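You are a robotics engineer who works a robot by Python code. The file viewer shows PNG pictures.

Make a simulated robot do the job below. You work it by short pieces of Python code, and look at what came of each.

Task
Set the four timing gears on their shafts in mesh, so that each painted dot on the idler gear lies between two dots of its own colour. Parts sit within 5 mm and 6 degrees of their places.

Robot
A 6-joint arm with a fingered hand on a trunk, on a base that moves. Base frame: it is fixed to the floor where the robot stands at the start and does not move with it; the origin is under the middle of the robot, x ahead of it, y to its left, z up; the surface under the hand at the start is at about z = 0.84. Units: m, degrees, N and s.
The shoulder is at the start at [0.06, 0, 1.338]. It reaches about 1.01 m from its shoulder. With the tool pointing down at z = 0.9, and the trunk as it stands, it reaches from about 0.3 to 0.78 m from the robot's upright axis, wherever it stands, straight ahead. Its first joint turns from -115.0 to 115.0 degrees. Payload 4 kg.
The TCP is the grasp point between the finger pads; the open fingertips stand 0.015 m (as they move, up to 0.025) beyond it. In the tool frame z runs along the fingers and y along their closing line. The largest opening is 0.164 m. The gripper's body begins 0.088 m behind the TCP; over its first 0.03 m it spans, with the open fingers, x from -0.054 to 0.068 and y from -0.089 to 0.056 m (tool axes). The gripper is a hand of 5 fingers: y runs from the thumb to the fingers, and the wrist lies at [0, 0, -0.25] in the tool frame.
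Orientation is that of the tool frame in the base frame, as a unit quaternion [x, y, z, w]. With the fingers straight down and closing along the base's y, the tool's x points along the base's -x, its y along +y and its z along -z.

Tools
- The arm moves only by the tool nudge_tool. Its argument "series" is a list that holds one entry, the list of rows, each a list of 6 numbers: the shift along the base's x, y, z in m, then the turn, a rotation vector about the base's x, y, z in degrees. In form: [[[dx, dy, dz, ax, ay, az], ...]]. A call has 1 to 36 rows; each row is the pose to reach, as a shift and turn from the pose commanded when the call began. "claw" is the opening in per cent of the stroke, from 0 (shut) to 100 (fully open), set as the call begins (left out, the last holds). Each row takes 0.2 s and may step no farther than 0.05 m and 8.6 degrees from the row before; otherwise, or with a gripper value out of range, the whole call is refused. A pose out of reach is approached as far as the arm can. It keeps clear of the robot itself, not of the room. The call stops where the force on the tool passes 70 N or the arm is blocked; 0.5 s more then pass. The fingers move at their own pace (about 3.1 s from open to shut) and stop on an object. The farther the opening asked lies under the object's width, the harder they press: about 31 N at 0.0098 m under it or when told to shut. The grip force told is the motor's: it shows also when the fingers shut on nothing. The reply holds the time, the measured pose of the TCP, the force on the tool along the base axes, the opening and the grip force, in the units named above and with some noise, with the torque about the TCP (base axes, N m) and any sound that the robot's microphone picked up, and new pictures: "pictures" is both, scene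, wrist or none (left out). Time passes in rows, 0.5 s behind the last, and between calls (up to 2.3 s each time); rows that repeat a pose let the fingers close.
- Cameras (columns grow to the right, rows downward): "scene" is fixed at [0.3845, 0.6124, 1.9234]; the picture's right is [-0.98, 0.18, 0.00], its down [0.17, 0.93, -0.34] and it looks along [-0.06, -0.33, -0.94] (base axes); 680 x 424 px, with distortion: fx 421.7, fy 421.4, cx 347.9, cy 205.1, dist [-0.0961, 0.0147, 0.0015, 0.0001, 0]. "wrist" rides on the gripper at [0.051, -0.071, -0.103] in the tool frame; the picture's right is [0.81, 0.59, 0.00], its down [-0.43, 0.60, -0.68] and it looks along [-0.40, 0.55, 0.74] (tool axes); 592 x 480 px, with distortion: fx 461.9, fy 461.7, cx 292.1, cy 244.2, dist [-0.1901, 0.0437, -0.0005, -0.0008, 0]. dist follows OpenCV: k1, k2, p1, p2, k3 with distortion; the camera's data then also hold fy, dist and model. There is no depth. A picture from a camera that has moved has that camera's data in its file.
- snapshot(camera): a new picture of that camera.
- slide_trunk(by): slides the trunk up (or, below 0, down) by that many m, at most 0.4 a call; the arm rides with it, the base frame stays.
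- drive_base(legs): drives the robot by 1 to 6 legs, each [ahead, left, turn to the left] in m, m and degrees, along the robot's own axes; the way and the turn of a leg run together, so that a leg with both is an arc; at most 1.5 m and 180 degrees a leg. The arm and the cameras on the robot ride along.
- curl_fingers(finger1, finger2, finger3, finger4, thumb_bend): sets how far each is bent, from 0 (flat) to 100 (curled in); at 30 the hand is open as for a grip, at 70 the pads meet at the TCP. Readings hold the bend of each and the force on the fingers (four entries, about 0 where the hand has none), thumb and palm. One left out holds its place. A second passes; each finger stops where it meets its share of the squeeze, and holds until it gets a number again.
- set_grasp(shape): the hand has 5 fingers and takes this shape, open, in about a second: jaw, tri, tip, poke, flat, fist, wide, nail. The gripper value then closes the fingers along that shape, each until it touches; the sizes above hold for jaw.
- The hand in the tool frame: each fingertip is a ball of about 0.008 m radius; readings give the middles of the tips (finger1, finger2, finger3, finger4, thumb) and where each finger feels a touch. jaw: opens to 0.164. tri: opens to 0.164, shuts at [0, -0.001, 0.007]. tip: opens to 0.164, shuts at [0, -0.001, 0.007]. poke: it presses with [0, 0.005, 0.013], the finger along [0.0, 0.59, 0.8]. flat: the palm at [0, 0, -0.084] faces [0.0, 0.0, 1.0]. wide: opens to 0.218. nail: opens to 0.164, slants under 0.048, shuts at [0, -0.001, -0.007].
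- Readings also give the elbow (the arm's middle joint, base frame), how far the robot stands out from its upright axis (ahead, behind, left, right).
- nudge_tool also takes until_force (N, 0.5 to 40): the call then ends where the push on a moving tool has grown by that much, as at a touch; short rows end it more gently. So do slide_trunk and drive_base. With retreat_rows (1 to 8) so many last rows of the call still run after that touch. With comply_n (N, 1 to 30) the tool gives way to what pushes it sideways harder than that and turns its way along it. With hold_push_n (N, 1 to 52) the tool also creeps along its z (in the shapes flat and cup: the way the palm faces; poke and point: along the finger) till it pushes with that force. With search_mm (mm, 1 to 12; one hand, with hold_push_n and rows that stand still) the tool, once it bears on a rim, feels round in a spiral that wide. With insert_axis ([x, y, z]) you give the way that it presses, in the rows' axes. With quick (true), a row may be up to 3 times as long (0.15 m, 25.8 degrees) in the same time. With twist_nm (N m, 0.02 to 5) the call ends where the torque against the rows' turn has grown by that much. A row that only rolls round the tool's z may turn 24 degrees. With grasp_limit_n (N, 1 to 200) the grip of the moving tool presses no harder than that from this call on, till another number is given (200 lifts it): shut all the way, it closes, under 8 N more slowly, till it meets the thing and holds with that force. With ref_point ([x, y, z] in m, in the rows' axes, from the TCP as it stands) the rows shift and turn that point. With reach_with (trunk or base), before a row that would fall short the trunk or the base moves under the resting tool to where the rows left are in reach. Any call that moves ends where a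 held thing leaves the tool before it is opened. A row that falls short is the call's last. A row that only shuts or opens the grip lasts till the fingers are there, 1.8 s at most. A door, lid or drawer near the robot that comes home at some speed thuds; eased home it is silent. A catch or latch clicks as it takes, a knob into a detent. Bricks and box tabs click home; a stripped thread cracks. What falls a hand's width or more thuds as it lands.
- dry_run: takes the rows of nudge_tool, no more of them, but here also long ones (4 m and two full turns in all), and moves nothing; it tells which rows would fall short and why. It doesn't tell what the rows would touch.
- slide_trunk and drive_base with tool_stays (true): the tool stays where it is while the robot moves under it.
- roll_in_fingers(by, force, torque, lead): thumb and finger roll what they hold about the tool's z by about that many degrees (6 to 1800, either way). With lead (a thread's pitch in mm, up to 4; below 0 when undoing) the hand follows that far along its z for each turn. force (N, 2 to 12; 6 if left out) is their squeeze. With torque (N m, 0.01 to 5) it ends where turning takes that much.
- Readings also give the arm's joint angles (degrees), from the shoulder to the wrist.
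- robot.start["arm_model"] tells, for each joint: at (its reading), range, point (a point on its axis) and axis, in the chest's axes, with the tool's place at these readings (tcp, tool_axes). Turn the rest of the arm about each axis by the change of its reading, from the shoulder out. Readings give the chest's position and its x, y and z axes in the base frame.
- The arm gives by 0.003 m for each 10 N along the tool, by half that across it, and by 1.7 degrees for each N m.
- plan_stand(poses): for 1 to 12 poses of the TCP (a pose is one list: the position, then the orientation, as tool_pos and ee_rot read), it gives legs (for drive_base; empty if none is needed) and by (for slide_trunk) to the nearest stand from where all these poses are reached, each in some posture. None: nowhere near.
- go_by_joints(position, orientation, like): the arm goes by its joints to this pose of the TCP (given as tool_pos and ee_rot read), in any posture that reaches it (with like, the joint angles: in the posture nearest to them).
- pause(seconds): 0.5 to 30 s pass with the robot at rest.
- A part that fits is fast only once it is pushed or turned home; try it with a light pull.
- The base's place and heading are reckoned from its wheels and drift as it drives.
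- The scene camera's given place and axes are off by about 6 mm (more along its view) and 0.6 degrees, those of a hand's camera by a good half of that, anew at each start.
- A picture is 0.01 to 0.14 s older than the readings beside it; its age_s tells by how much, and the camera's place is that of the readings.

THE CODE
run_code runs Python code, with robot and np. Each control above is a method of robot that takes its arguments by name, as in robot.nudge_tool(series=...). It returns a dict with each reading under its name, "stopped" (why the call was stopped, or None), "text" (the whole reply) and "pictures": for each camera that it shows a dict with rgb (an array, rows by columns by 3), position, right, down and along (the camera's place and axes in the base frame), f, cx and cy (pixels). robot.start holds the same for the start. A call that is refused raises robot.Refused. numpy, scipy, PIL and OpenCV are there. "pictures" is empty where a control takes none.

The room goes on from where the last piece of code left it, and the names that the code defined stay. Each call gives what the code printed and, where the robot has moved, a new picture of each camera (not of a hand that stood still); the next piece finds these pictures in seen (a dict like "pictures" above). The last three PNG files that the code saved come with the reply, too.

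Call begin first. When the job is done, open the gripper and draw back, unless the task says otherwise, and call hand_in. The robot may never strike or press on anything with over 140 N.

Request:
begin()

```text
The code runs in /workdir/runs/start0.
clock: 0.0
tool_pos: [0.5023, -0.0728, 1.1452]
ee_rot: [0.0, 1.0, 0.0, -0.001]
wrist_force: [-0.1, 0.4, -0.1]
torque: [0.01, 0.0, 0.01]
width: 0.1639
finger_force: 0.1
shape: jaw
bend: [30.0, 30.0, 30.0, 30.0, 30.0]
finger forces: [0.0, 0.1, 0.0, 0.1, 0.0, 0.0]
fingertips: [[0.0844, -0.0286, 0.0075], [0.0532, 0.0728, 0.0068], [-0.0533, 0.0733, 0.0073], [-0.085, -0.0283, 0.0069], [0.0001, -0.0903, 0.0066]]
joint angles: [9.5, 17.6, 0.0, 119.3, 0.0, 43.1, -99.5]
elbow: [0.2022, -0.0247, 1.6632]
trunk travel left (down, up): [-0.866, 0.124]
robot x, y, heading: [0.0016, 0.0029, -0.1]
stands out: [0.6, 0.308, 0.308, 0.308]
chest position: [0.0014, 0.0009, 1.3396]
chest axes: [[1.0, 0.0, -0.0006], [0.0, 1.0, -0.0003], [0.0006, 0.0003, 1.0]]
at 0 s; pictures: scene, wrist
```

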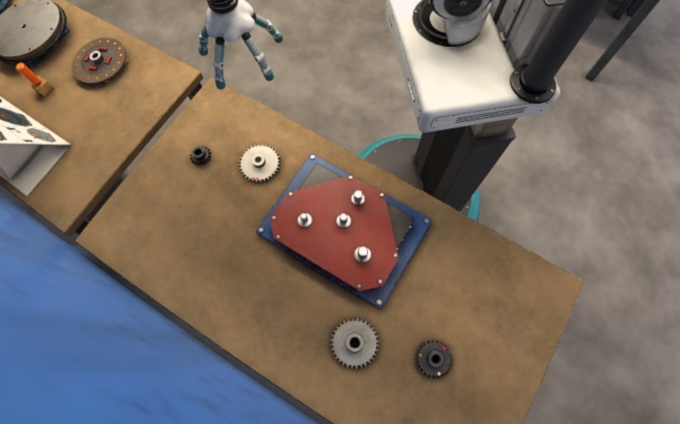

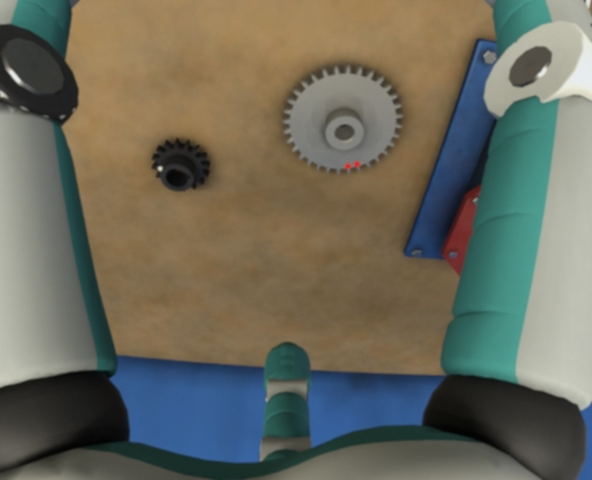

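```python
import cv2, numpy as np
from PIL import Image
st=robot.start
print(st.keys())
for k,v in st['pictures'].items():
    print(k,{a:(b if a!='rgb' else b.shape) for a,b in v.items()})
print(st['arm_model'])
def save(name,rgb,box=None,s=1):
    im=rgb
    if box is not None:
        x0,y0,x1,y1=box; im=rgb[y0:y1,x0:x1]
    im=cv2.resize(np.ascontiguousarray(im),None,fx=s,fy=s,interpolation=cv2.INTER_CUBIC)
    Image.fromarray(im).save(name)
S=st['pictures']['scene']['rgb'];W=st['pictures']['wrist']['rgb']
save('a.png',S,(170,120,490,400),4)
save('b.png',W,(130,40,430,220),4)
save('c.png',S,(0,0,200,220),5)
```

```text
dict_keys(['stopped', 'text', 'clock', 'tool_pos', 'ee_rot', 'wrist_force', 'torque', 'width', 'finger_force', 'shape', 'bend', 'finger forces', 'fingertips', 'joint angles', 'elbow', 'trunk travel left (down, up)', 'robot x, y, heading', 'stands out', 'chest position', 'chest axes', 'pictures', 'arm_model'])
scene {'position': array([0.3845, 0.6124, 1.9234]), 'right': array([-0.9842,  0.1771,  0.    ]), 'down': array([ 0.1666,  0.926 , -0.3387]), 'along': array([-0.06  , -0.3334, -0.9409]), 'f': 421.7, 'cx': 347.9, 'cy': 205.1, 'fy': 421.4, 'dist': array([-0.0961,  0.0147,  0.0015,  0.0001,  0.    ]), 'model': 'radial', 'age_s': 0.04, 'rgb': (424, 680, 3)}
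wrist {'position': array([ 0.4515, -0.1428,  1.2486]), 'right': array([-0.809 ,  0.5879,  0.0009]), 'down': array([0.4338, 0.5957, 0.676 ]), 'along': array([ 0.3969,  0.5473, -0.7368]), 'f': 461.9, 'cx': 292.1, 'cy': 244.2, 'fy': 461.7, 'dist': array([-0.1901,  0.0437, -0.0005, -0.0008,  0.    ]), 'model': 'radial', 'age_s': 0.042, 'rgb': (480, 592, 3)}
{'at': [9.48, 17.55, 0.0, 119.33, -0.01, 43.11, -99.48], 'range': [[-112.0, 112.0], [-18.0, 155.0], [0.0, 0.0], [2.0, 147.0], [-164.0, 164.0], [-81.0, 81.0], [-172.0, 172.0]], 'point': [[0.0593, -0.0004, -0.1013], [0.0592, -0.0004, -0.0013], [0.0906, -0.0057, 0.0997], [0.2006, -0.0241, 0.3234], [0.3159, -0.0434, 0.2557], [0.5013, -0.0742, 0.0551], [0.5014, -0.0742, -0.0149]], 'axis': [[0.0006, 0.0003, -1.0], [0.1646, 0.9864, 0.0004], [0.0, 0.0, 0.0], [0.1646, 0.9864, 0.0004], [0.6746, -0.1123, -0.7296], [0.1646, 0.9864, 0.0003], [0.0006, 0.0002, -1.0]], 'slides': [False, False, False, False, False, False, False], 'tcp': [0.5015, -0.0742, -0.1949], 'tool_axes': [[-1.0, -0.0001, -0.0006], [-0.0001, 1.0, 0.0002], [0.0006, 0.0002, -1.0]]}
at 0 s; pictures: a.png, b.png, c.png
```

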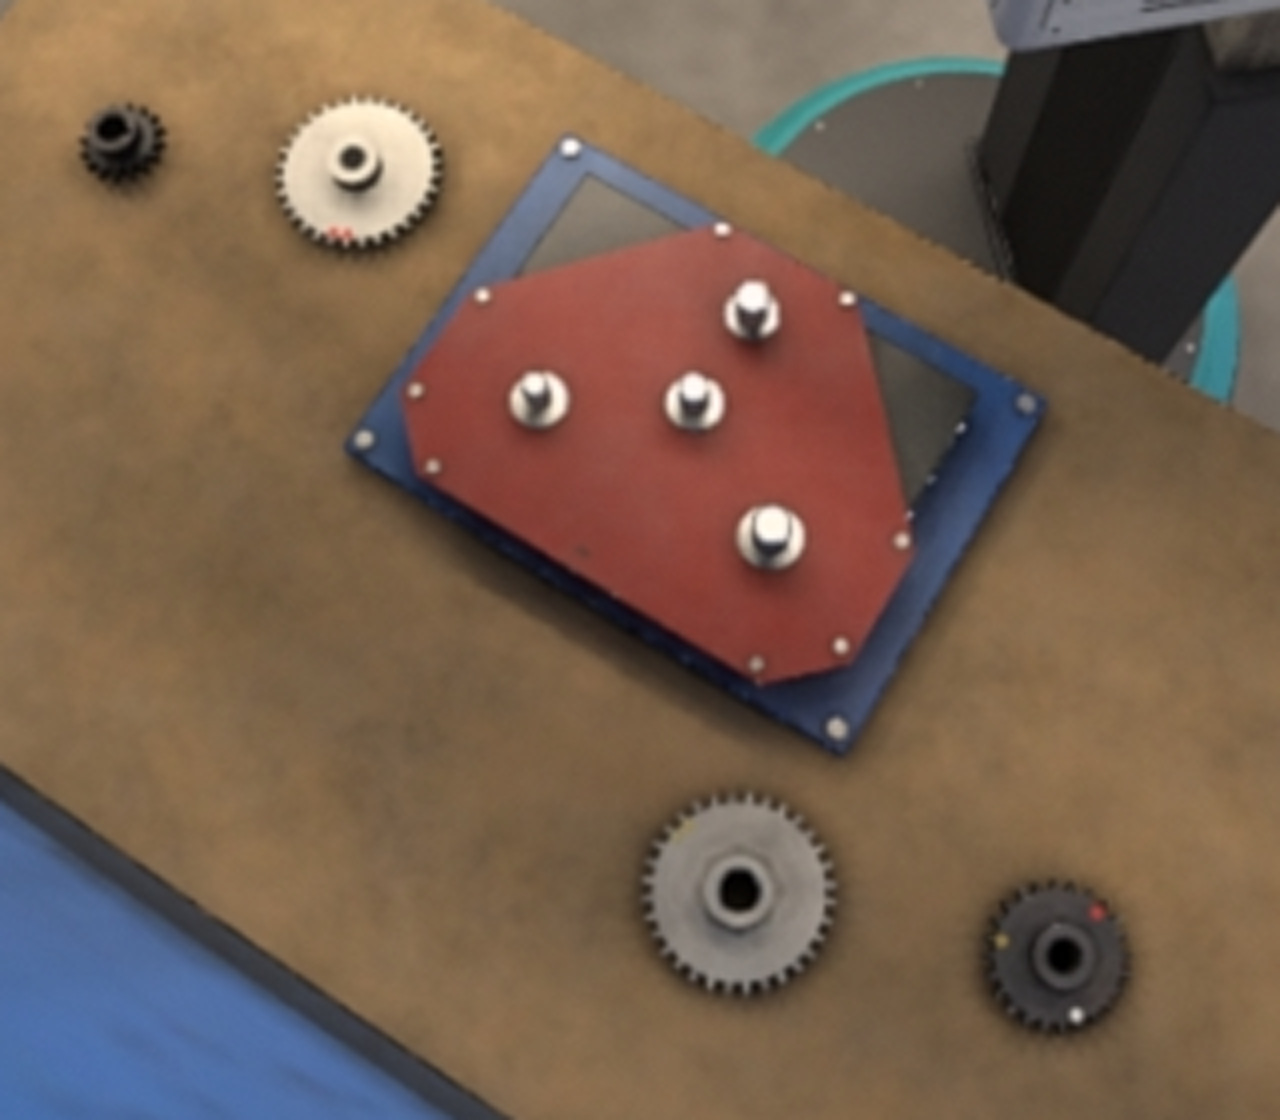

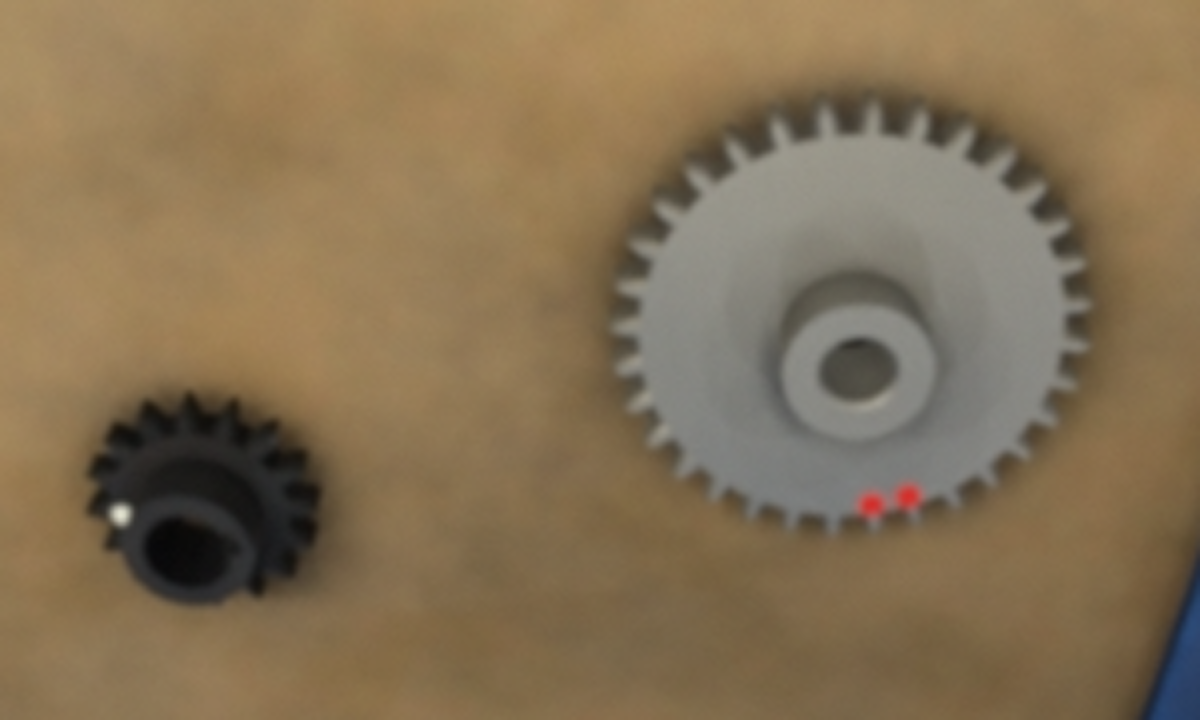

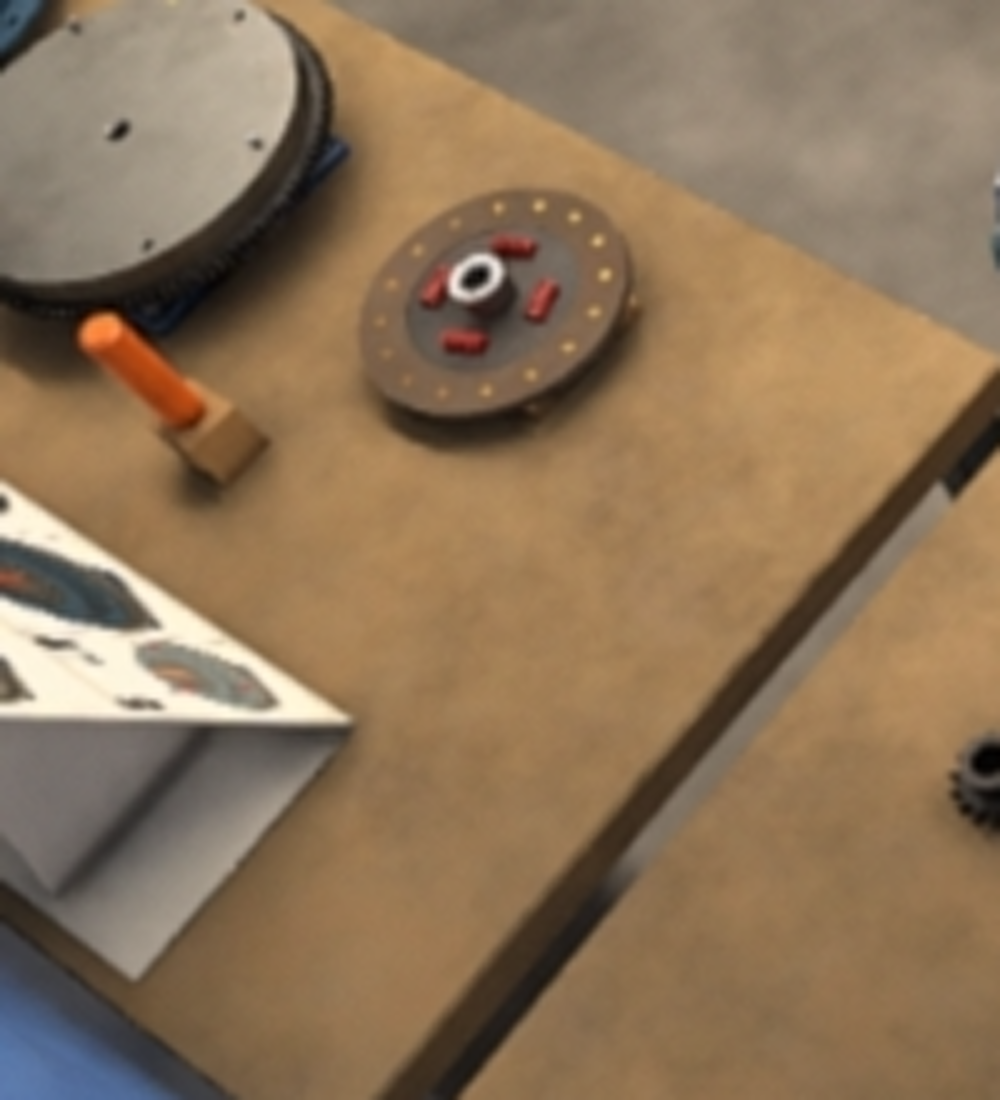

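```python
from scipy.spatial.transform import Rotation as Rot
np.set_printoptions(precision=4,suppress=True,linewidth=160)
def Kof(c): return np.array([[c['f'],0,c['cx']],[0,c['fy'],c['cy']],[0,0,1.]])
def Rof(c):
    M=np.array([c['right'],c['down'],c['along']],float)
    u,s,vt=np.linalg.svd(M); return u@vt
def rays(c,uv):
    uv=np.atleast_2d(np.array(uv,float))
    n=cv2.undistortPointsIter(uv.reshape(-1,1,2),Kof(c),np.array(c['dist'],float),None,None,(cv2.TERM_CRITERIA_COUNT|cv2.TERM_CRITERIA_EPS,50,1e-10)).reshape(-1,2)
    d=np.c_[n,np.ones(len(n))]@Rof(c)
    return d/np.linalg.norm(d,axis=1)[:,None]
def onz(c,uv,z):
    d=rays(c,uv);p=np.array(c['position'])
    return p+d*((z-p[2])/d[:,2])[:,None]
def proj(c,P):
    P=np.atleast_2d(np.array(P,float))
    q=(P-np.array(c['position']))@Rof(c).T
    x=q[:,0]/q[:,2];y=q[:,1]/q[:,2]
    k1,k2,p1,p2,k3=c['dist'];r2=x*x+y*y
    f=1+k1*r2+k2*r2*r2+k3*r2**3
    xd=x*f+2*p1*x*y+p2*(r2+2*x*x);yd=y*f+p1*(r2+2*y*y)+2*p2*x*y
    return np.c_[c['f']*xd+c['cx'],c['fy']*yd+c['cy']]
def tri(obs):
    A=np.zeros((3,3));b=np.zeros(3)
    for c,uv in obs:
        d=rays(c,uv)[0];M=np.eye(3)-np.outer(d,d);A+=M;b+=M@np.array(c['position'])
    P=np.linalg.solve(A,b)
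    return P,[float(np.linalg.norm(proj(c,P)[0]-uv)) for c,uv in obs]
cs=st['pictures']['scene'];cw=st['pictures']['wrist']
def sa(u,v): return (170+(u+.5)/4-.5,120+(v+.5)/4-.5)
def wb(u,v): return (130+(u+.5)/4-.5,40+(v+.5)/4-.5)
print('white hub',tri([(cs,sa(353,158)),(cw,wb(858,370))]))
print('black hub',tri([(cs,sa(113,128)),(cw,wb(190,550))]))
print('red dot',tri([(cs,sa(340,235)),(cw,wb(890,502))]))
print('bolt',tri([(cs,sa(570,147)),(cw,(489,57))]))
print('bolt',tri([(cs,sa(363,439)),(cw,(417,253))]))
print('rbolt',tri([(cs,sa(415,390)),(cw,(453,254))]))
for n,uv,z in [('big',(739,890),.87),('idler',(1062,955),.87),('s_c',(695,403),.9),('s_w',(752,316),.9),('s_r',(539,399),.9),('s_y',(771,538),.9)]:
    print(n,onz(cs,sa(*uv),z))
for uv in [(214,77),(583,281),(77,240),(525,423),(330,423)]:
    print(uv,onz(cs,uv,.84))
```

```text
white hub (array([0.5384, 0.0573, 0.8624]), [0.8352266045086231, 2.4677278474066053])
black hub (array([0.7057, 0.0014, 0.859 ]), [1.3113163837950619, 3.5075130248667947])
red dot (array([0.5564, 0.1052, 0.8429]), [0.8251747479203356, 2.200357009907914])
bolt (array([0.3894, 0.0712, 0.8529]), [0.1220015241890996, 0.39445900359016856])
bolt (array([0.5557, 0.2576, 0.8467]), [0.8816814985875596, 1.9097752091869467])
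rbolt (array([0.5125, 0.2436, 0.8867]), [0.7960074068148342, 1.8504731257670008])
big [[0.3639 0.5855 0.87  ]]
idler [[0.1816 0.6576 0.87  ]]
s_c [[0.3379 0.2885 0.9   ]]
s_w [[0.2913 0.2367 0.9   ]]
s_r [[0.4354 0.2682 0.9   ]]
s_y [[0.3068 0.3833 0.9   ]]
(214, 77) [[ 0.653  -0.2668  0.84  ]]
(583, 281) [[-0.259   0.5482  0.84  ]]
(77, 240) [[1.0696 0.1961 0.84  ]]
(525, 423) [[-0.0025  0.8467  0.84  ]]
(330, 423) [[0.4533 0.7568 0.84  ]]
at 0 s; pictures: none, as the robot has not moved
```

```python
R0=Rot.from_quat([0,1,0,0])
def Ryaw(y): return Rot.from_euler('z',y,degrees=True)*R0
last=st
LOG=[]
def upd(r):
    global last
    last=r
    return r
def pose(r=None):
    r=r or last
    return np.array(r['tool_pos'],float),Rot.from_quat(r['ee_rot'])
def yaw_of(R):
    return np.degrees((R*R0.inv()).as_euler('zyx')[0])
def brief(r,tag=''):
    p,R=pose(r);e=np.degrees((R*R0.inv()).as_euler('zyx'))
    print(tag,'t',r['clock'],'p',p,'ypr',np.round(e,2),'F',r['wrist_force'],'T',r['torque'],'w',r['width'],'ff',r['finger_force'],'stop',r['stopped'])
def mkrows(dp,rv,step=0.03,ang=6,hold=0):
    dp=np.array(dp,float);rv=np.array(rv,float)
    n=max(1,int(np.ceil(max(np.linalg.norm(dp)/step,np.linalg.norm(rv)/ang))))
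    rows=[list(map(float,np.r_[dp*(i+1)/n,rv*(i+1)/n])) for i in range(n)]
    return rows+[rows[-1]]*hold
def rel(dp=(0,0,0),rv=(0,0,0),step=0.03,ang=6,hold=0,**kw):
    rows=mkrows(dp,rv,step,ang,hold)
    assert len(rows)<=36,len(rows)
    return upd(robot.nudge_tool(series=[rows],**kw))
def goto(p,R=None,step=0.03,ang=6,hold=0,**kw):
    p0,Rc=pose()
    if R is None: rv=np.zeros(3)
    else:
        if not isinstance(R,Rot): R=Ryaw(R)
        rv=np.degrees((R*Rc.inv()).as_rotvec())
    return rel(np.array(p)-p0,rv,step,ang,hold,**kw)
def dry(p,R):
    p0,Rc=pose()
    if not isinstance(R,Rot): R=Ryaw(R)
    rv=np.degrees((R*Rc.inv()).as_rotvec())
    return robot.dry_run(series=[mkrows(np.array(p)-p0,rv,0.05,8)])['text']
def snap(tag='',cam='wrist'):
    r=robot.snapshot(camera=cam)
    c=r['pictures'][cam]
    c=dict(c);c['tag']=tag;c['cam']=cam
    src=r if 'tool_pos' in r else last
    c['tp']=np.array(src['tool_pos']);c['tq']=np.array(src['ee_rot'])
    c['tips']=src.get('fingertips')
    LOG.append(c)
    return c
CAMP=np.array([0.051,-0.071,-0.103]);CAMA=np.array([-0.40,0.55,0.74]);CAMA/=np.linalg.norm(CAMA)
print(dry([0.25,0.2,1.12],0))
r=goto([0.40,0.10,1.13],0);brief(r)
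r=goto([0.27,0.20,1.10],0,hold=2);brief(r)
print(r['text'])
r2=robot.snapshot(camera='wrist');print(r2.keys());print(r2['text'])
c=snap('plate0')
```

```text
would fall short: row 6, 7, 8 (row 6: joint 3 at its end (1 is at the shoulder); short by 0.024 m and 0.0 degrees; no clear posture reaches the last pose from here; it does with the base -0.1 m ahead and 0.0 to the left; with reach_with the robot looks for a place from which the rows are in reach)
fingertips at the last pose, as now bent (base frame): [[0.165, 0.171, 1.112], [0.197, 0.272, 1.112], [0.303, 0.272, 1.112], [0.335, 0.171, 1.112], [0.25, 0.109, 1.112]]
 t 2.5 p [0.3991 0.0997 1.1286] ypr [ 0.    0.11 -0.11] F [0.2, -0.3, 0.1] T [0.02, 0.02, 0.0] w 0.1639 ff 0.0 stop None
 t 4.1 p [0.2853 0.1891 1.1034] ypr [-0.23  0.   -0.23] F [0.4, 0.0, 0.8] T [-0.01, 0.03, -0.01] w 0.1639 ff 0.2 stop None
clock: 4.1
tool_pos: [0.2853, 0.1891, 1.1034]
ee_rot: [0.002, 1.0, -0.002, 0.0]
wrist_force: [0.4, 0.0, 0.8]
torque: [-0.01, 0.03, -0.01]
width: 0.1639
finger_force: 0.2
shape: jaw
bend: [30.0, 30.0, 30.0, 30.0, 30.0]
finger forces: [0.0, 0.0, 0.0, 0.0, 0.1, 0.0]
fingertips: [[0.0844, -0.0286, 0.0075], [0.0532, 0.0728, 0.0068], [-0.0533, 0.0733, 0.0073], [-0.085, -0.0283, 0.0069], [0.0001, -0.0903, 0.0066]]
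joint angles: [-39.8, 4.1, 0.0, 146.7, -0.3, 29.4, -49.8]
elbow: [0.1087, 0.0413, 1.6854]
out of reach, approached as far as the arm can: row 6 (row 6: joint 3 at its end (1 is at the shoulder); short by 0.019 m and 0.0 degrees)
joints allow a turn about the tool's z of: [220.0, -120.0]
trunk travel left (down, up): [-0.866, 0.124]
robot x, y, heading: [0.0016, 0.0029, -0.1]
stands out: [0.384, 0.308, 0.308, 0.308]
chest position: [0.0009, 0.0014, 1.3396]
chest axes: [[1.0, 0.0, -0.0002], [0.0, 1.0, -0.0007], [0.0002, 0.0007, 1.0]]
dict_keys(['stopped', 'text', 'taken', 'pictures'])
taken
at 4 s; pictures: scene, wrist
```

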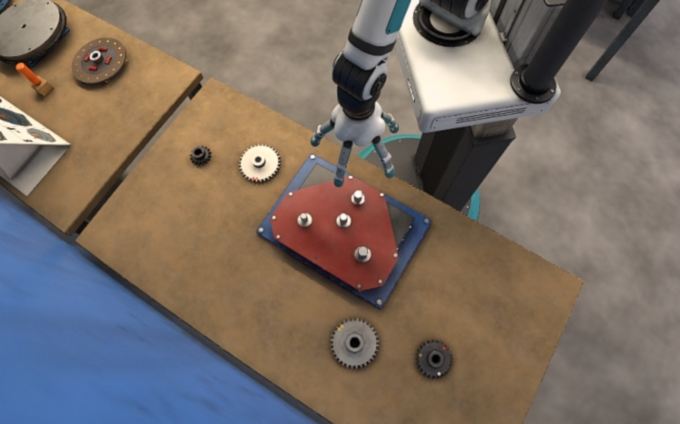

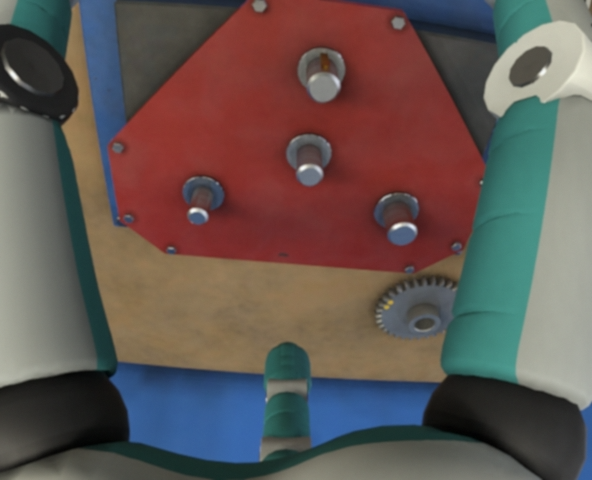

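```python
c=LOG[-1]
save('a.png',c['rgb'],(160,20,440,270),4)
for n,uvw,uvs in [('crank',(324,87),sa(753,297)),('idler',(309.5,175),sa(694,386)),('red',(197.5,216),sa(535,384)),('yel',(402.5,234),sa(772,525))]:
    print(n,tri([(c,uvw),(cs,uvs)]))
for n,uvw,uvs in [('b1',(260,6),sa(722,230)),('b2',(398,23),sa(847,299)),('b3',(118,148),sa(483,295)),('b4',(409,269),sa(756,664))]:
    print(n,tri([(c,uvw),(cs,uvs)]))
```

```text
crank (array([0.2901, 0.231 , 0.9191]), [0.1885195986218867, 0.04813738106469711])
idler (array([0.3377, 0.283 , 0.9182]), [0.37108957057222863, 0.11020909024068586])
red (array([0.4355, 0.2632, 0.9153]), [0.31839150760710283, 0.1026255899524176])
yel (array([0.3073, 0.3787, 0.9164]), [1.66197567779963, 0.5693653243913211])
b1 (array([0.298 , 0.1695, 0.8901]), [1.1209933886861179, 0.27471965312067526])
b2 (array([0.2278, 0.2322, 0.8902]), [1.6717819651487416, 0.4226297909327243])
b3 (array([0.4615, 0.1859, 0.8845]), [1.7879628795020333, 0.5474055783139575])
b4 (array([0.3314, 0.4552, 0.8828]), [1.9538821656271492, 0.7983023573012626])
at 4 s; pictures: a.png
```

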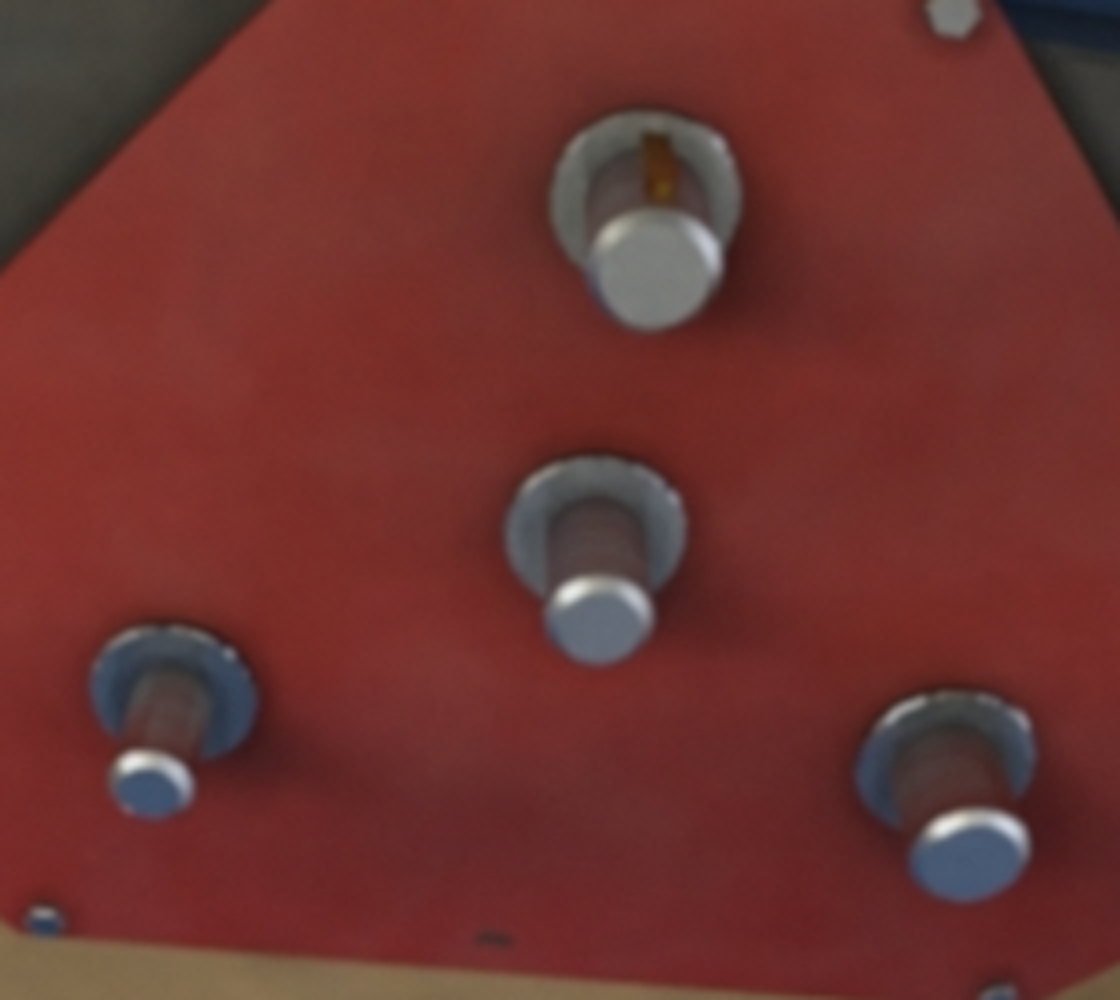

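```python
import pickle
def viewpos(target,yaw,z,elev=33.5):
    R=Ryaw(yaw);cp=R.apply(CAMP);a=R.apply(CAMA);h=a[:2]/np.linalg.norm(a[:2])
    cz=z+cp[2];hor=(cz-target[2])*np.tan(np.radians(elev))
    cxy=np.array(target[:2])-h*hor
    return np.r_[cxy-cp[:2],z]
def montage(name,cs_,cols=2,s=1,box=None):
    ims=[c['rgb'] if isinstance(c,dict) else c for c in cs_]
    if box: ims=[i[box[1]:box[3],box[0]:box[2]] for i in ims]
    while len(ims)%cols: ims.append(np.zeros_like(ims[0]))
    M=np.vstack([np.hstack(ims[i:i+cols]) for i in range(0,len(ims),cols)])
    save(name,M,None,s)
T=np.array([0.345,0.295,0.905])
n0=len(LOG)
for yaw in [0,50,-50,-100,-150,-200]:
    p=viewpos(T,yaw,1.0)
    r=goto(p,yaw,hold=3);brief(r,str(yaw))
    snap('plate%d'%yaw)
montage('a.png',LOG[n0:],3)
```

```text
0 t 5.8 p [0.3197 0.261  1.0044] ypr [0.34 0.11 0.11] F [-0.4, 0.7, -1.5] T [0.0, 0.02, 0.01] w 0.1639 ff 0.0 stop None
50 t 8.4 p [0.3544 0.2528 0.9979] ypr [50.05 -0.2  -0.16] F [0.5, -0.2, -0.1] T [-0.02, -0.01, -0.01] w 0.1639 ff 0.0 stop None
-50 t 12.5 p [0.3031 0.2919 0.9997] ypr [-50.05  -0.2    0.16] F [0.5, 0.0, 0.7] T [0.01, 0.0, 0.01] w 0.1639 ff 0.2 stop None
-100 t 15.0 p [0.314  0.3276 0.9998] ypr [-99.82   0.01  -0.16] F [0.8, 0.0, -1.2] T [0.02, 0.01, -0.01] w 0.1639 ff 0.1 stop None
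-150 t 17.5 p [0.3502 0.3368 0.9999] ypr [-150.09    0.03    0.11] F [-1.0, 0.1, 0.6] T [-0.01, 0.02, 0.02] w 0.1639 ff 0.1 stop None
-200 t 20.0 p [0.3827 0.3195 1.0008] ypr [159.72   0.04  -0.23] F [0.1, 0.8, -0.5] T [0.01, -0.01, -0.01] w 0.1639 ff 0.0 stop None
at 20 s; pictures: scene, wrist, a.png
```

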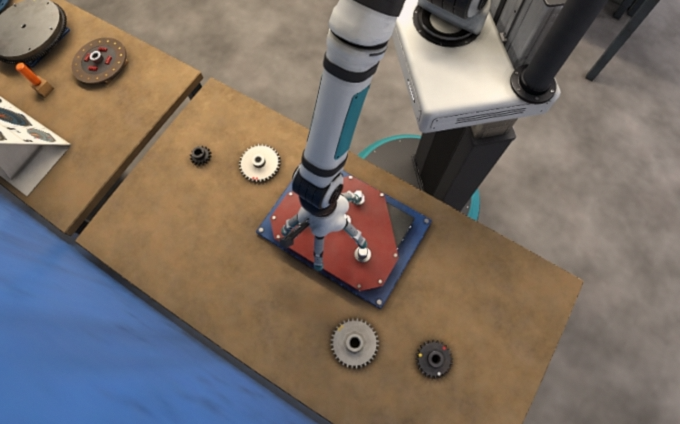

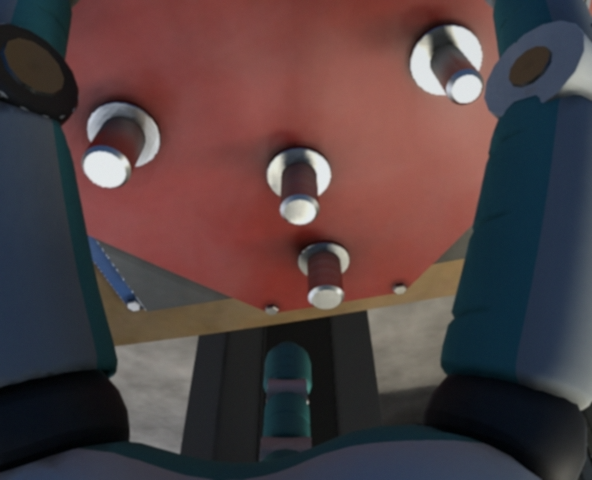

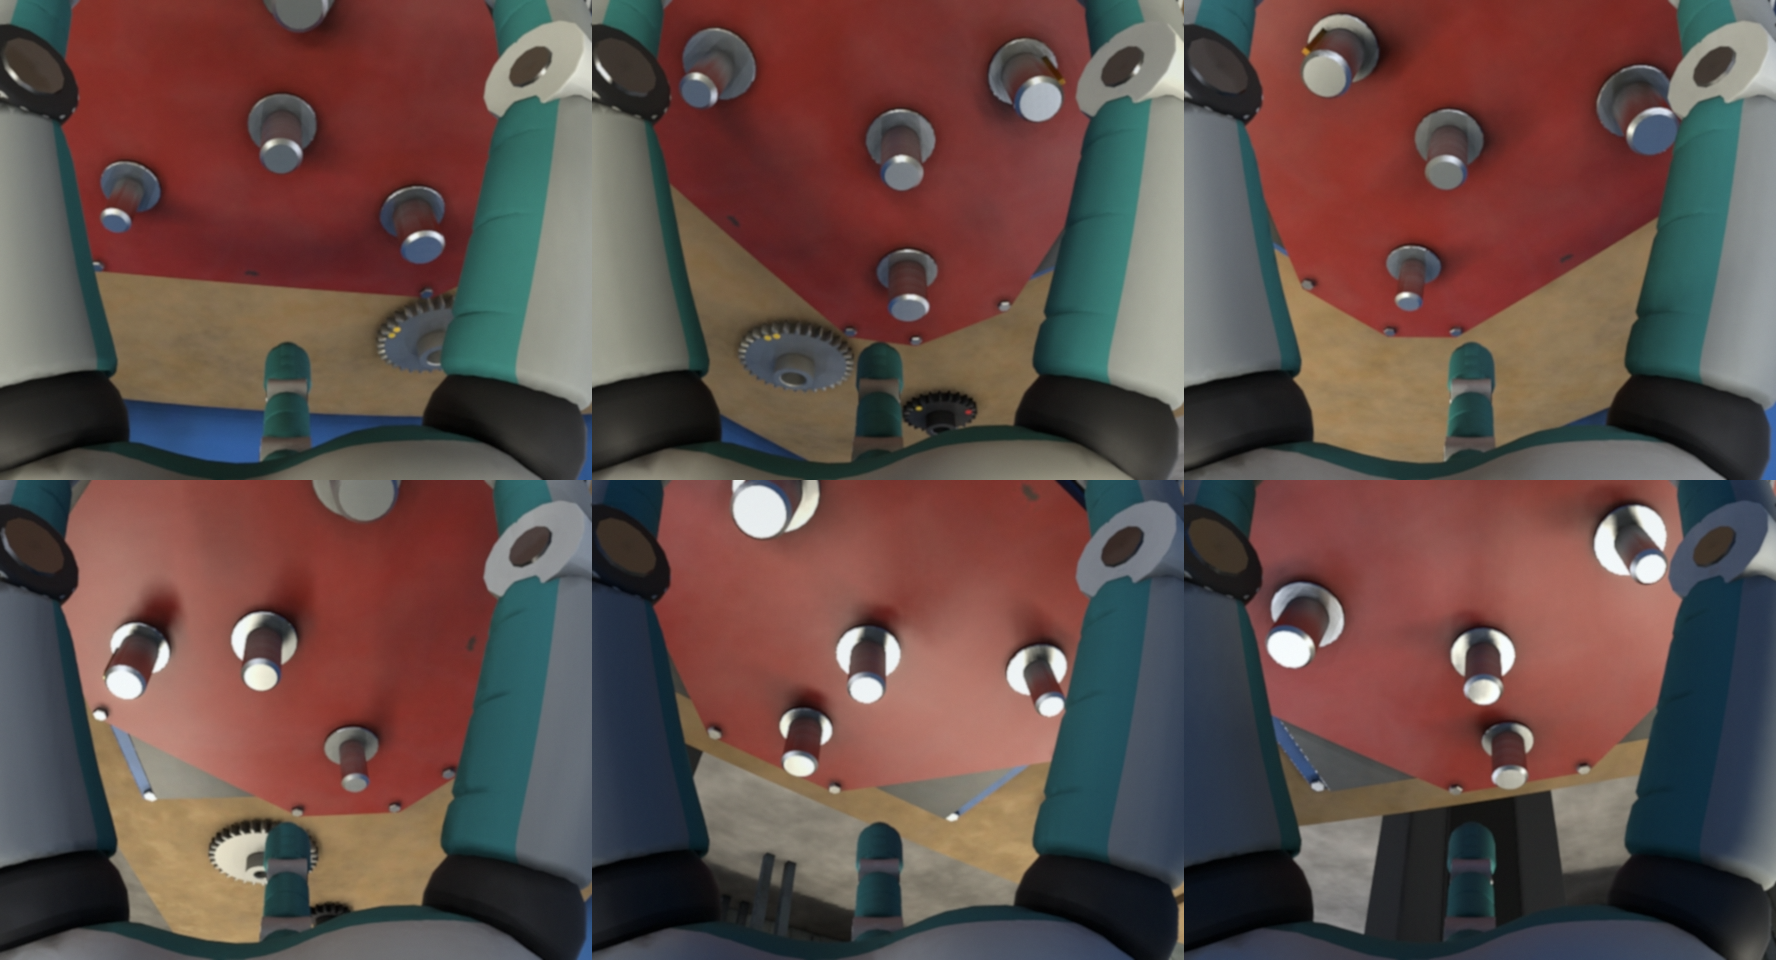

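```python
n1=len(LOG)
r=goto([0.48,0.15,1.0],-110);brief(r)
T=np.array([0.538,0.057,0.855])
for yaw in [-160,-60,40]:
    p=viewpos(T,yaw,0.935,elev=32)
    r=goto(p,yaw,hold=3);brief(r,str(yaw))
    snap('red%d'%yaw)
T=np.array([0.706,0.001,0.855])
for yaw in [40,-40,-120,-200]:
    p=viewpos(T,yaw,0.92,elev=30)
    r=goto(p,yaw,hold=3);brief(r,str(yaw))
    snap('blk%d'%yaw)
montage('a.png',LOG[n1:n1+3],3)
montage('b.png',LOG[n1+3:],2,s=3,box=(170,40,420,260))
```

```text
t 23.7 p [0.479  0.1507 1.0001] ypr [-109.95    0.26    0.38] F [0.3, 0.4, -1.2] T [-0.01, -0.01, 0.01] w 0.1639 ff 0.0 stop None
-160 t 26.2 p [0.546  0.0815 0.9342] ypr [-160.19    0.3    -0.28] F [0.6, -0.5, -0.3] T [0.01, 0.0, 0.01] w 0.1639 ff 0.1 stop None
-60 t 30.3 p [0.5115 0.062  0.9338] ypr [-59.59  -0.06   0.1 ] F [-0.4, 0.1, -0.5] T [0.02, -0.03, 0.02] w 0.1639 ff 0.1 stop None
40 t 34.4 p [0.5412 0.0287 0.9342] ypr [39.88  0.32 -0.12] F [-0.7, -0.3, 0.2] T [0.03, -0.02, 0.01] w 0.1639 ff 0.1 stop None
40 t 36.9 p [ 0.7049 -0.0078  0.9229] ypr [39.88 -0.08 -0.22] F [0.2, -0.9, 0.3] T [0.01, -0.03, -0.04] w 0.1639 ff 0.2 stop None
-40 t 40.4 p [ 0.6965 -0.0015  0.9185] ypr [-40.13  -0.28  -0.23] F [0.5, 0.7, 0.5] T [0.02, -0.04, -0.01] w 0.1639 ff 0.1 stop None
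-120 t 44.0 p [0.7024 0.0113 0.9195] ypr [-119.59    0.2    -0.12] F [0.4, 0.3, -1.4] T [0.01, 0.03, 0.0] w 0.1639 ff 0.0 stop None
-200 t 47.5 p [0.7145 0.0061 0.9226] ypr [159.85  -0.05  -0.36] F [-0.7, 0.4, 0.2] T [0.02, -0.01, 0.0] w 0.1639 ff 0.0 stop None
at 48 s; pictures: scene, wrist, a.png, b.png
```

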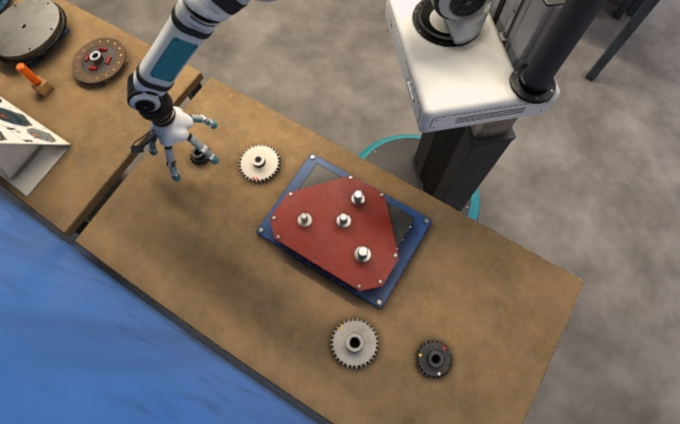

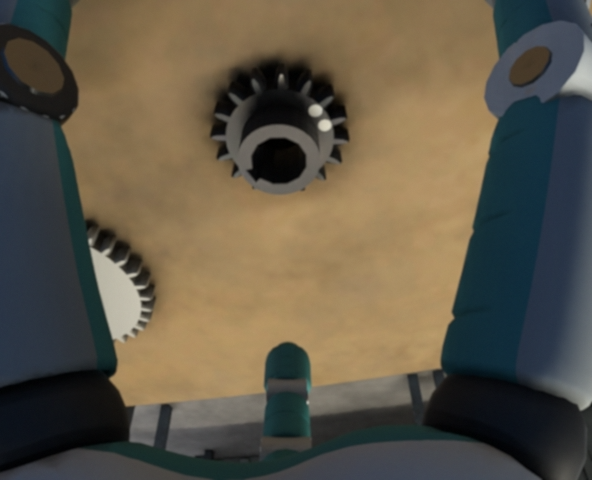

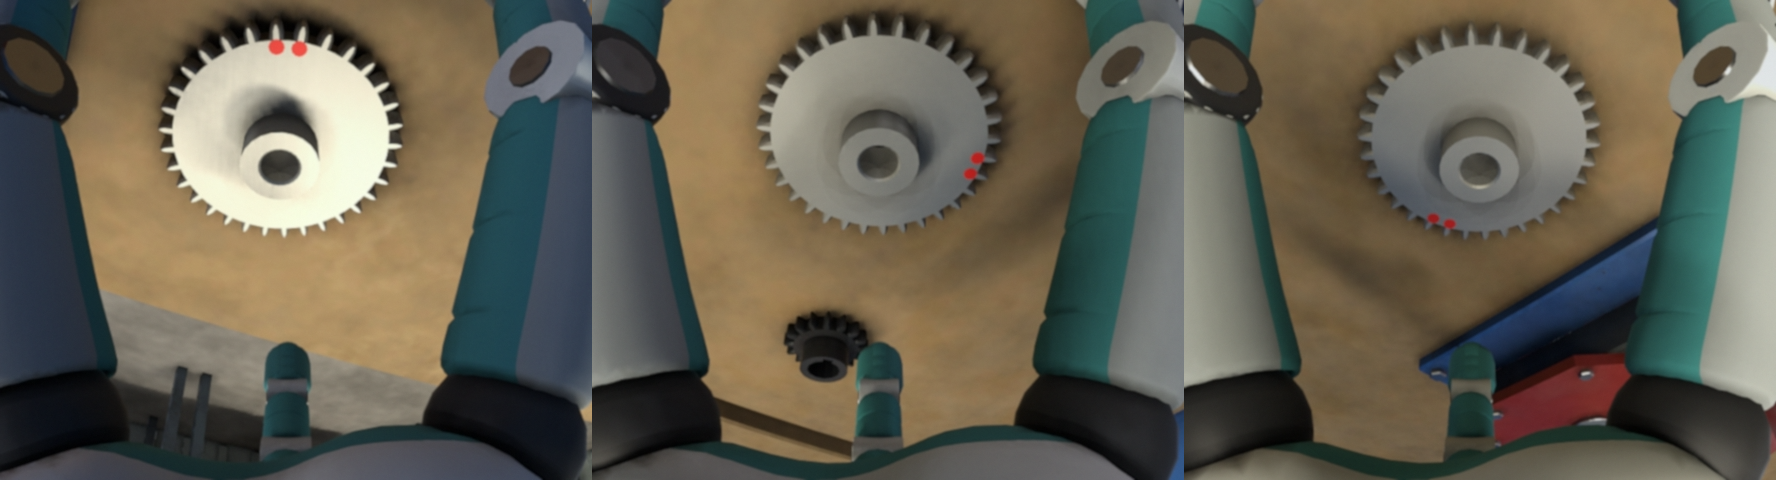

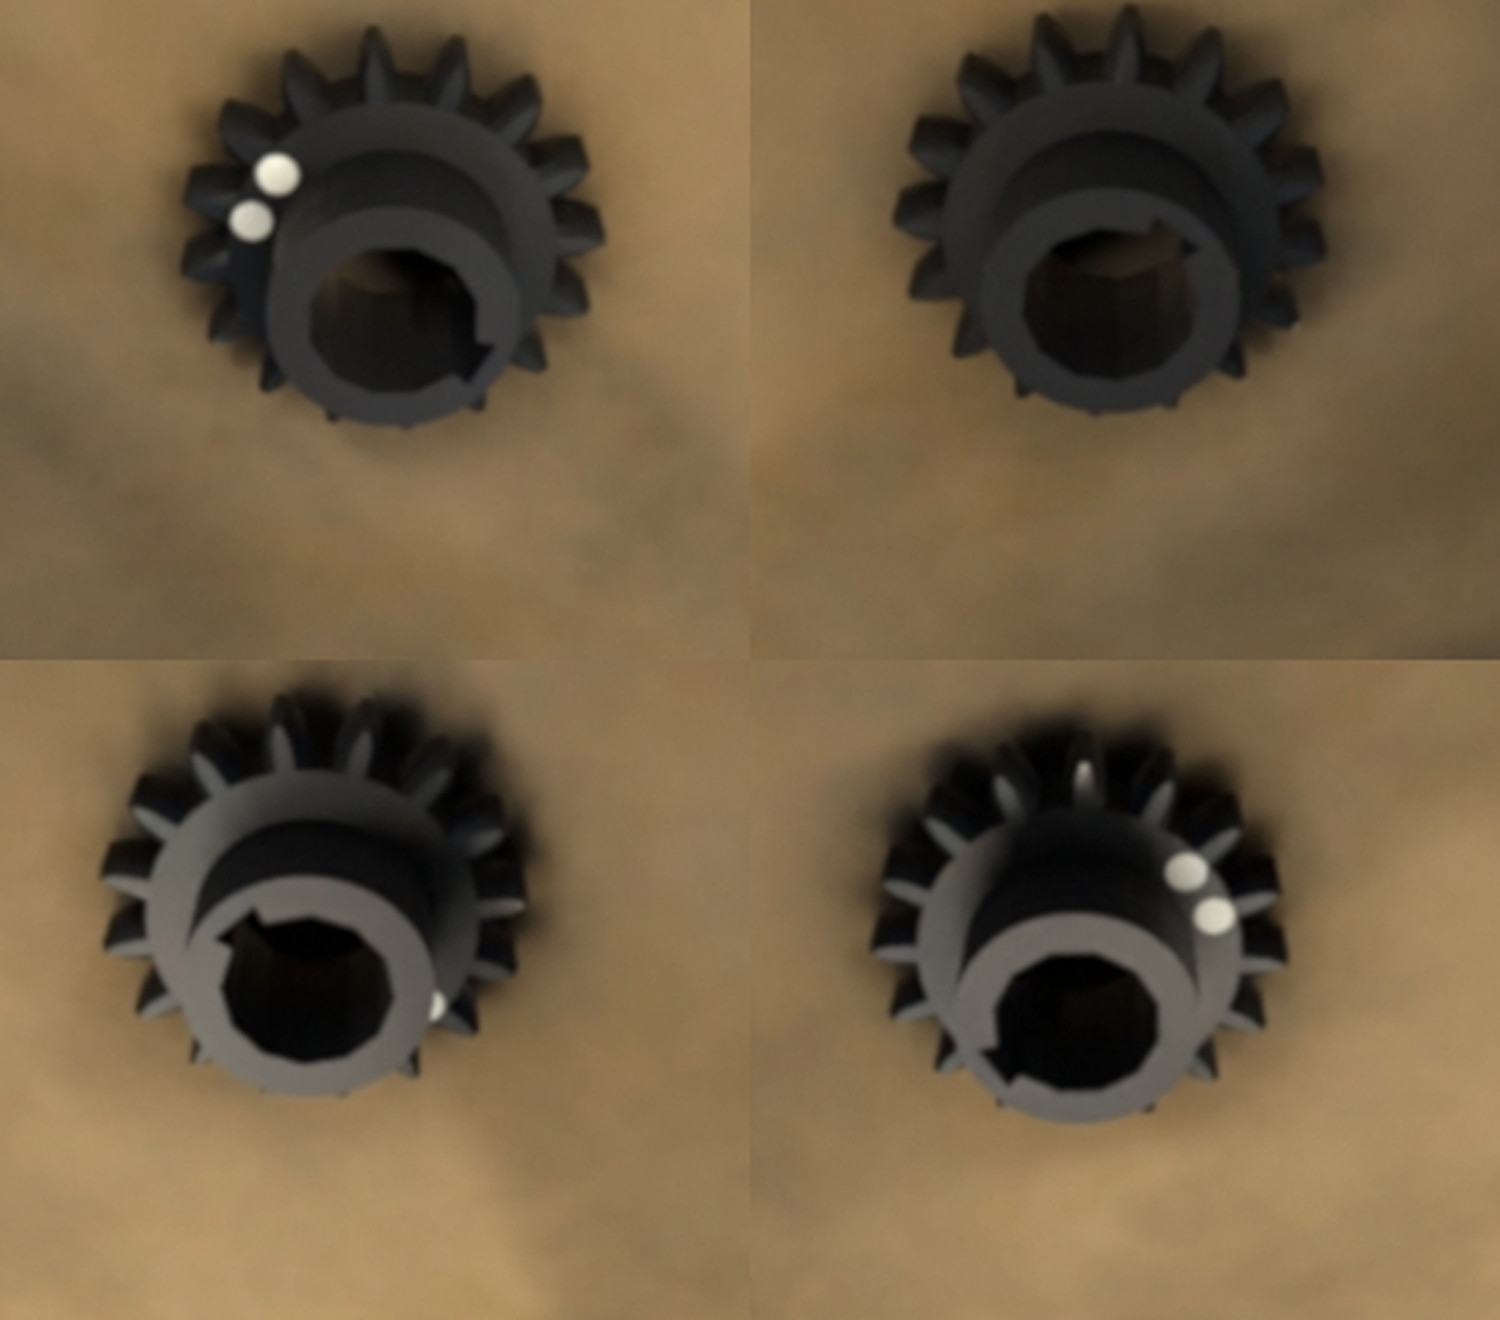

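```python
n2=len(LOG)
r=goto([0.69,0.02,1.0],-200);brief(r)
r=goto([0.56,0.35,1.0],-110);brief(r)
r=goto([0.38,0.59,1.0],-140);brief(r)
T=np.array([0.364,0.586,0.855])
for yaw in [-140,-40,60]:
    p=viewpos(T,yaw,0.94,elev=32)
    r=goto(p,yaw,hold=3);brief(r,str(yaw))
    snap('yel%d'%yaw)
T=np.array([0.182,0.658,0.855])
for yaw in [80,0,-80,-160]:
    p=viewpos(T,yaw,0.925,elev=30)
    r=goto(p,yaw,hold=3);brief(r,str(yaw))
    snap('idl%d'%yaw)
montage('a.png',LOG[n2:n2+3],3)
montage('b.png',LOG[n2+3:],2,s=3,box=(160,20,430,260))
pickle.dump(LOG,open('log.pkl','wb'))
```

```text
t 48.8 p [0.6871 0.019  0.9993] ypr [159.96  -0.25   0.07] F [0.1, 0.0, 0.1] T [0.01, 0.01, 0.01] w 0.1639 ff 0.1 stop None
 t 52.5 p [0.5631 0.348  0.9981] ypr [-110.11    0.09   -0.07] F [0.8, -0.1, -1.0] T [-0.03, -0.01, -0.01] w 0.1639 ff 0.0 stop None
 t 55.7 p [0.3826 0.5915 1.0025] ypr [-139.87    0.28   -0.23] F [0.0, 0.0, 0.7] T [-0.01, -0.01, -0.05] w 0.1639 ff 0.0 stop None
-140 t 57.0 p [0.359  0.6153 0.9382] ypr [-139.76   -0.36    0.01] F [0.0, -0.6, -0.1] T [0.01, 0.0, -0.03] w 0.1639 ff 0.1 stop None
-40 t 61.1 p [0.3344 0.5806 0.9411] ypr [-39.99   0.08  -0.22] F [0.2, 0.5, -0.4] T [0.0, -0.01, 0.02] w 0.1639 ff 0.0 stop None
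60 t 65.2 p [0.3765 0.5581 0.9388] ypr [59.75  0.04 -0.16] F [0.2, 0.1, 0.5] T [0.0, 0.0, -0.02] w 0.1639 ff 0.0 stop None
80 t 67.3 p [0.1893 0.6474 0.9244] ypr [79.86 -0.06 -0.25] F [-0.2, 0.6, 0.5] T [0.02, -0.03, 0.03] w 0.1639 ff 0.0 stop None
0 t 70.8 p [0.1747 0.6496 0.9264] ypr [ 0.35 -0.57  0.35] F [0.3, -0.5, 1.1] T [0.03, 0.0, -0.01] w 0.1639 ff 0.1 stop None
-80 t 74.3 p [0.17   0.6628 0.9256] ypr [-80.02   0.18   0.15] F [0.6, 0.2, 0.1] T [-0.02, 0.0, -0.03] w 0.1639 ff 0.0 stop None
-160 t 77.8 p [0.1869 0.6713 0.9262] ypr [-160.19    0.     -0.  ] F [0.5, 0.6, -0.6] T [-0.02, -0.01, -0.05] w 0.1639 ff 0.1 stop None
at 78 s; pictures: scene, wrist, a.png, b.png
```

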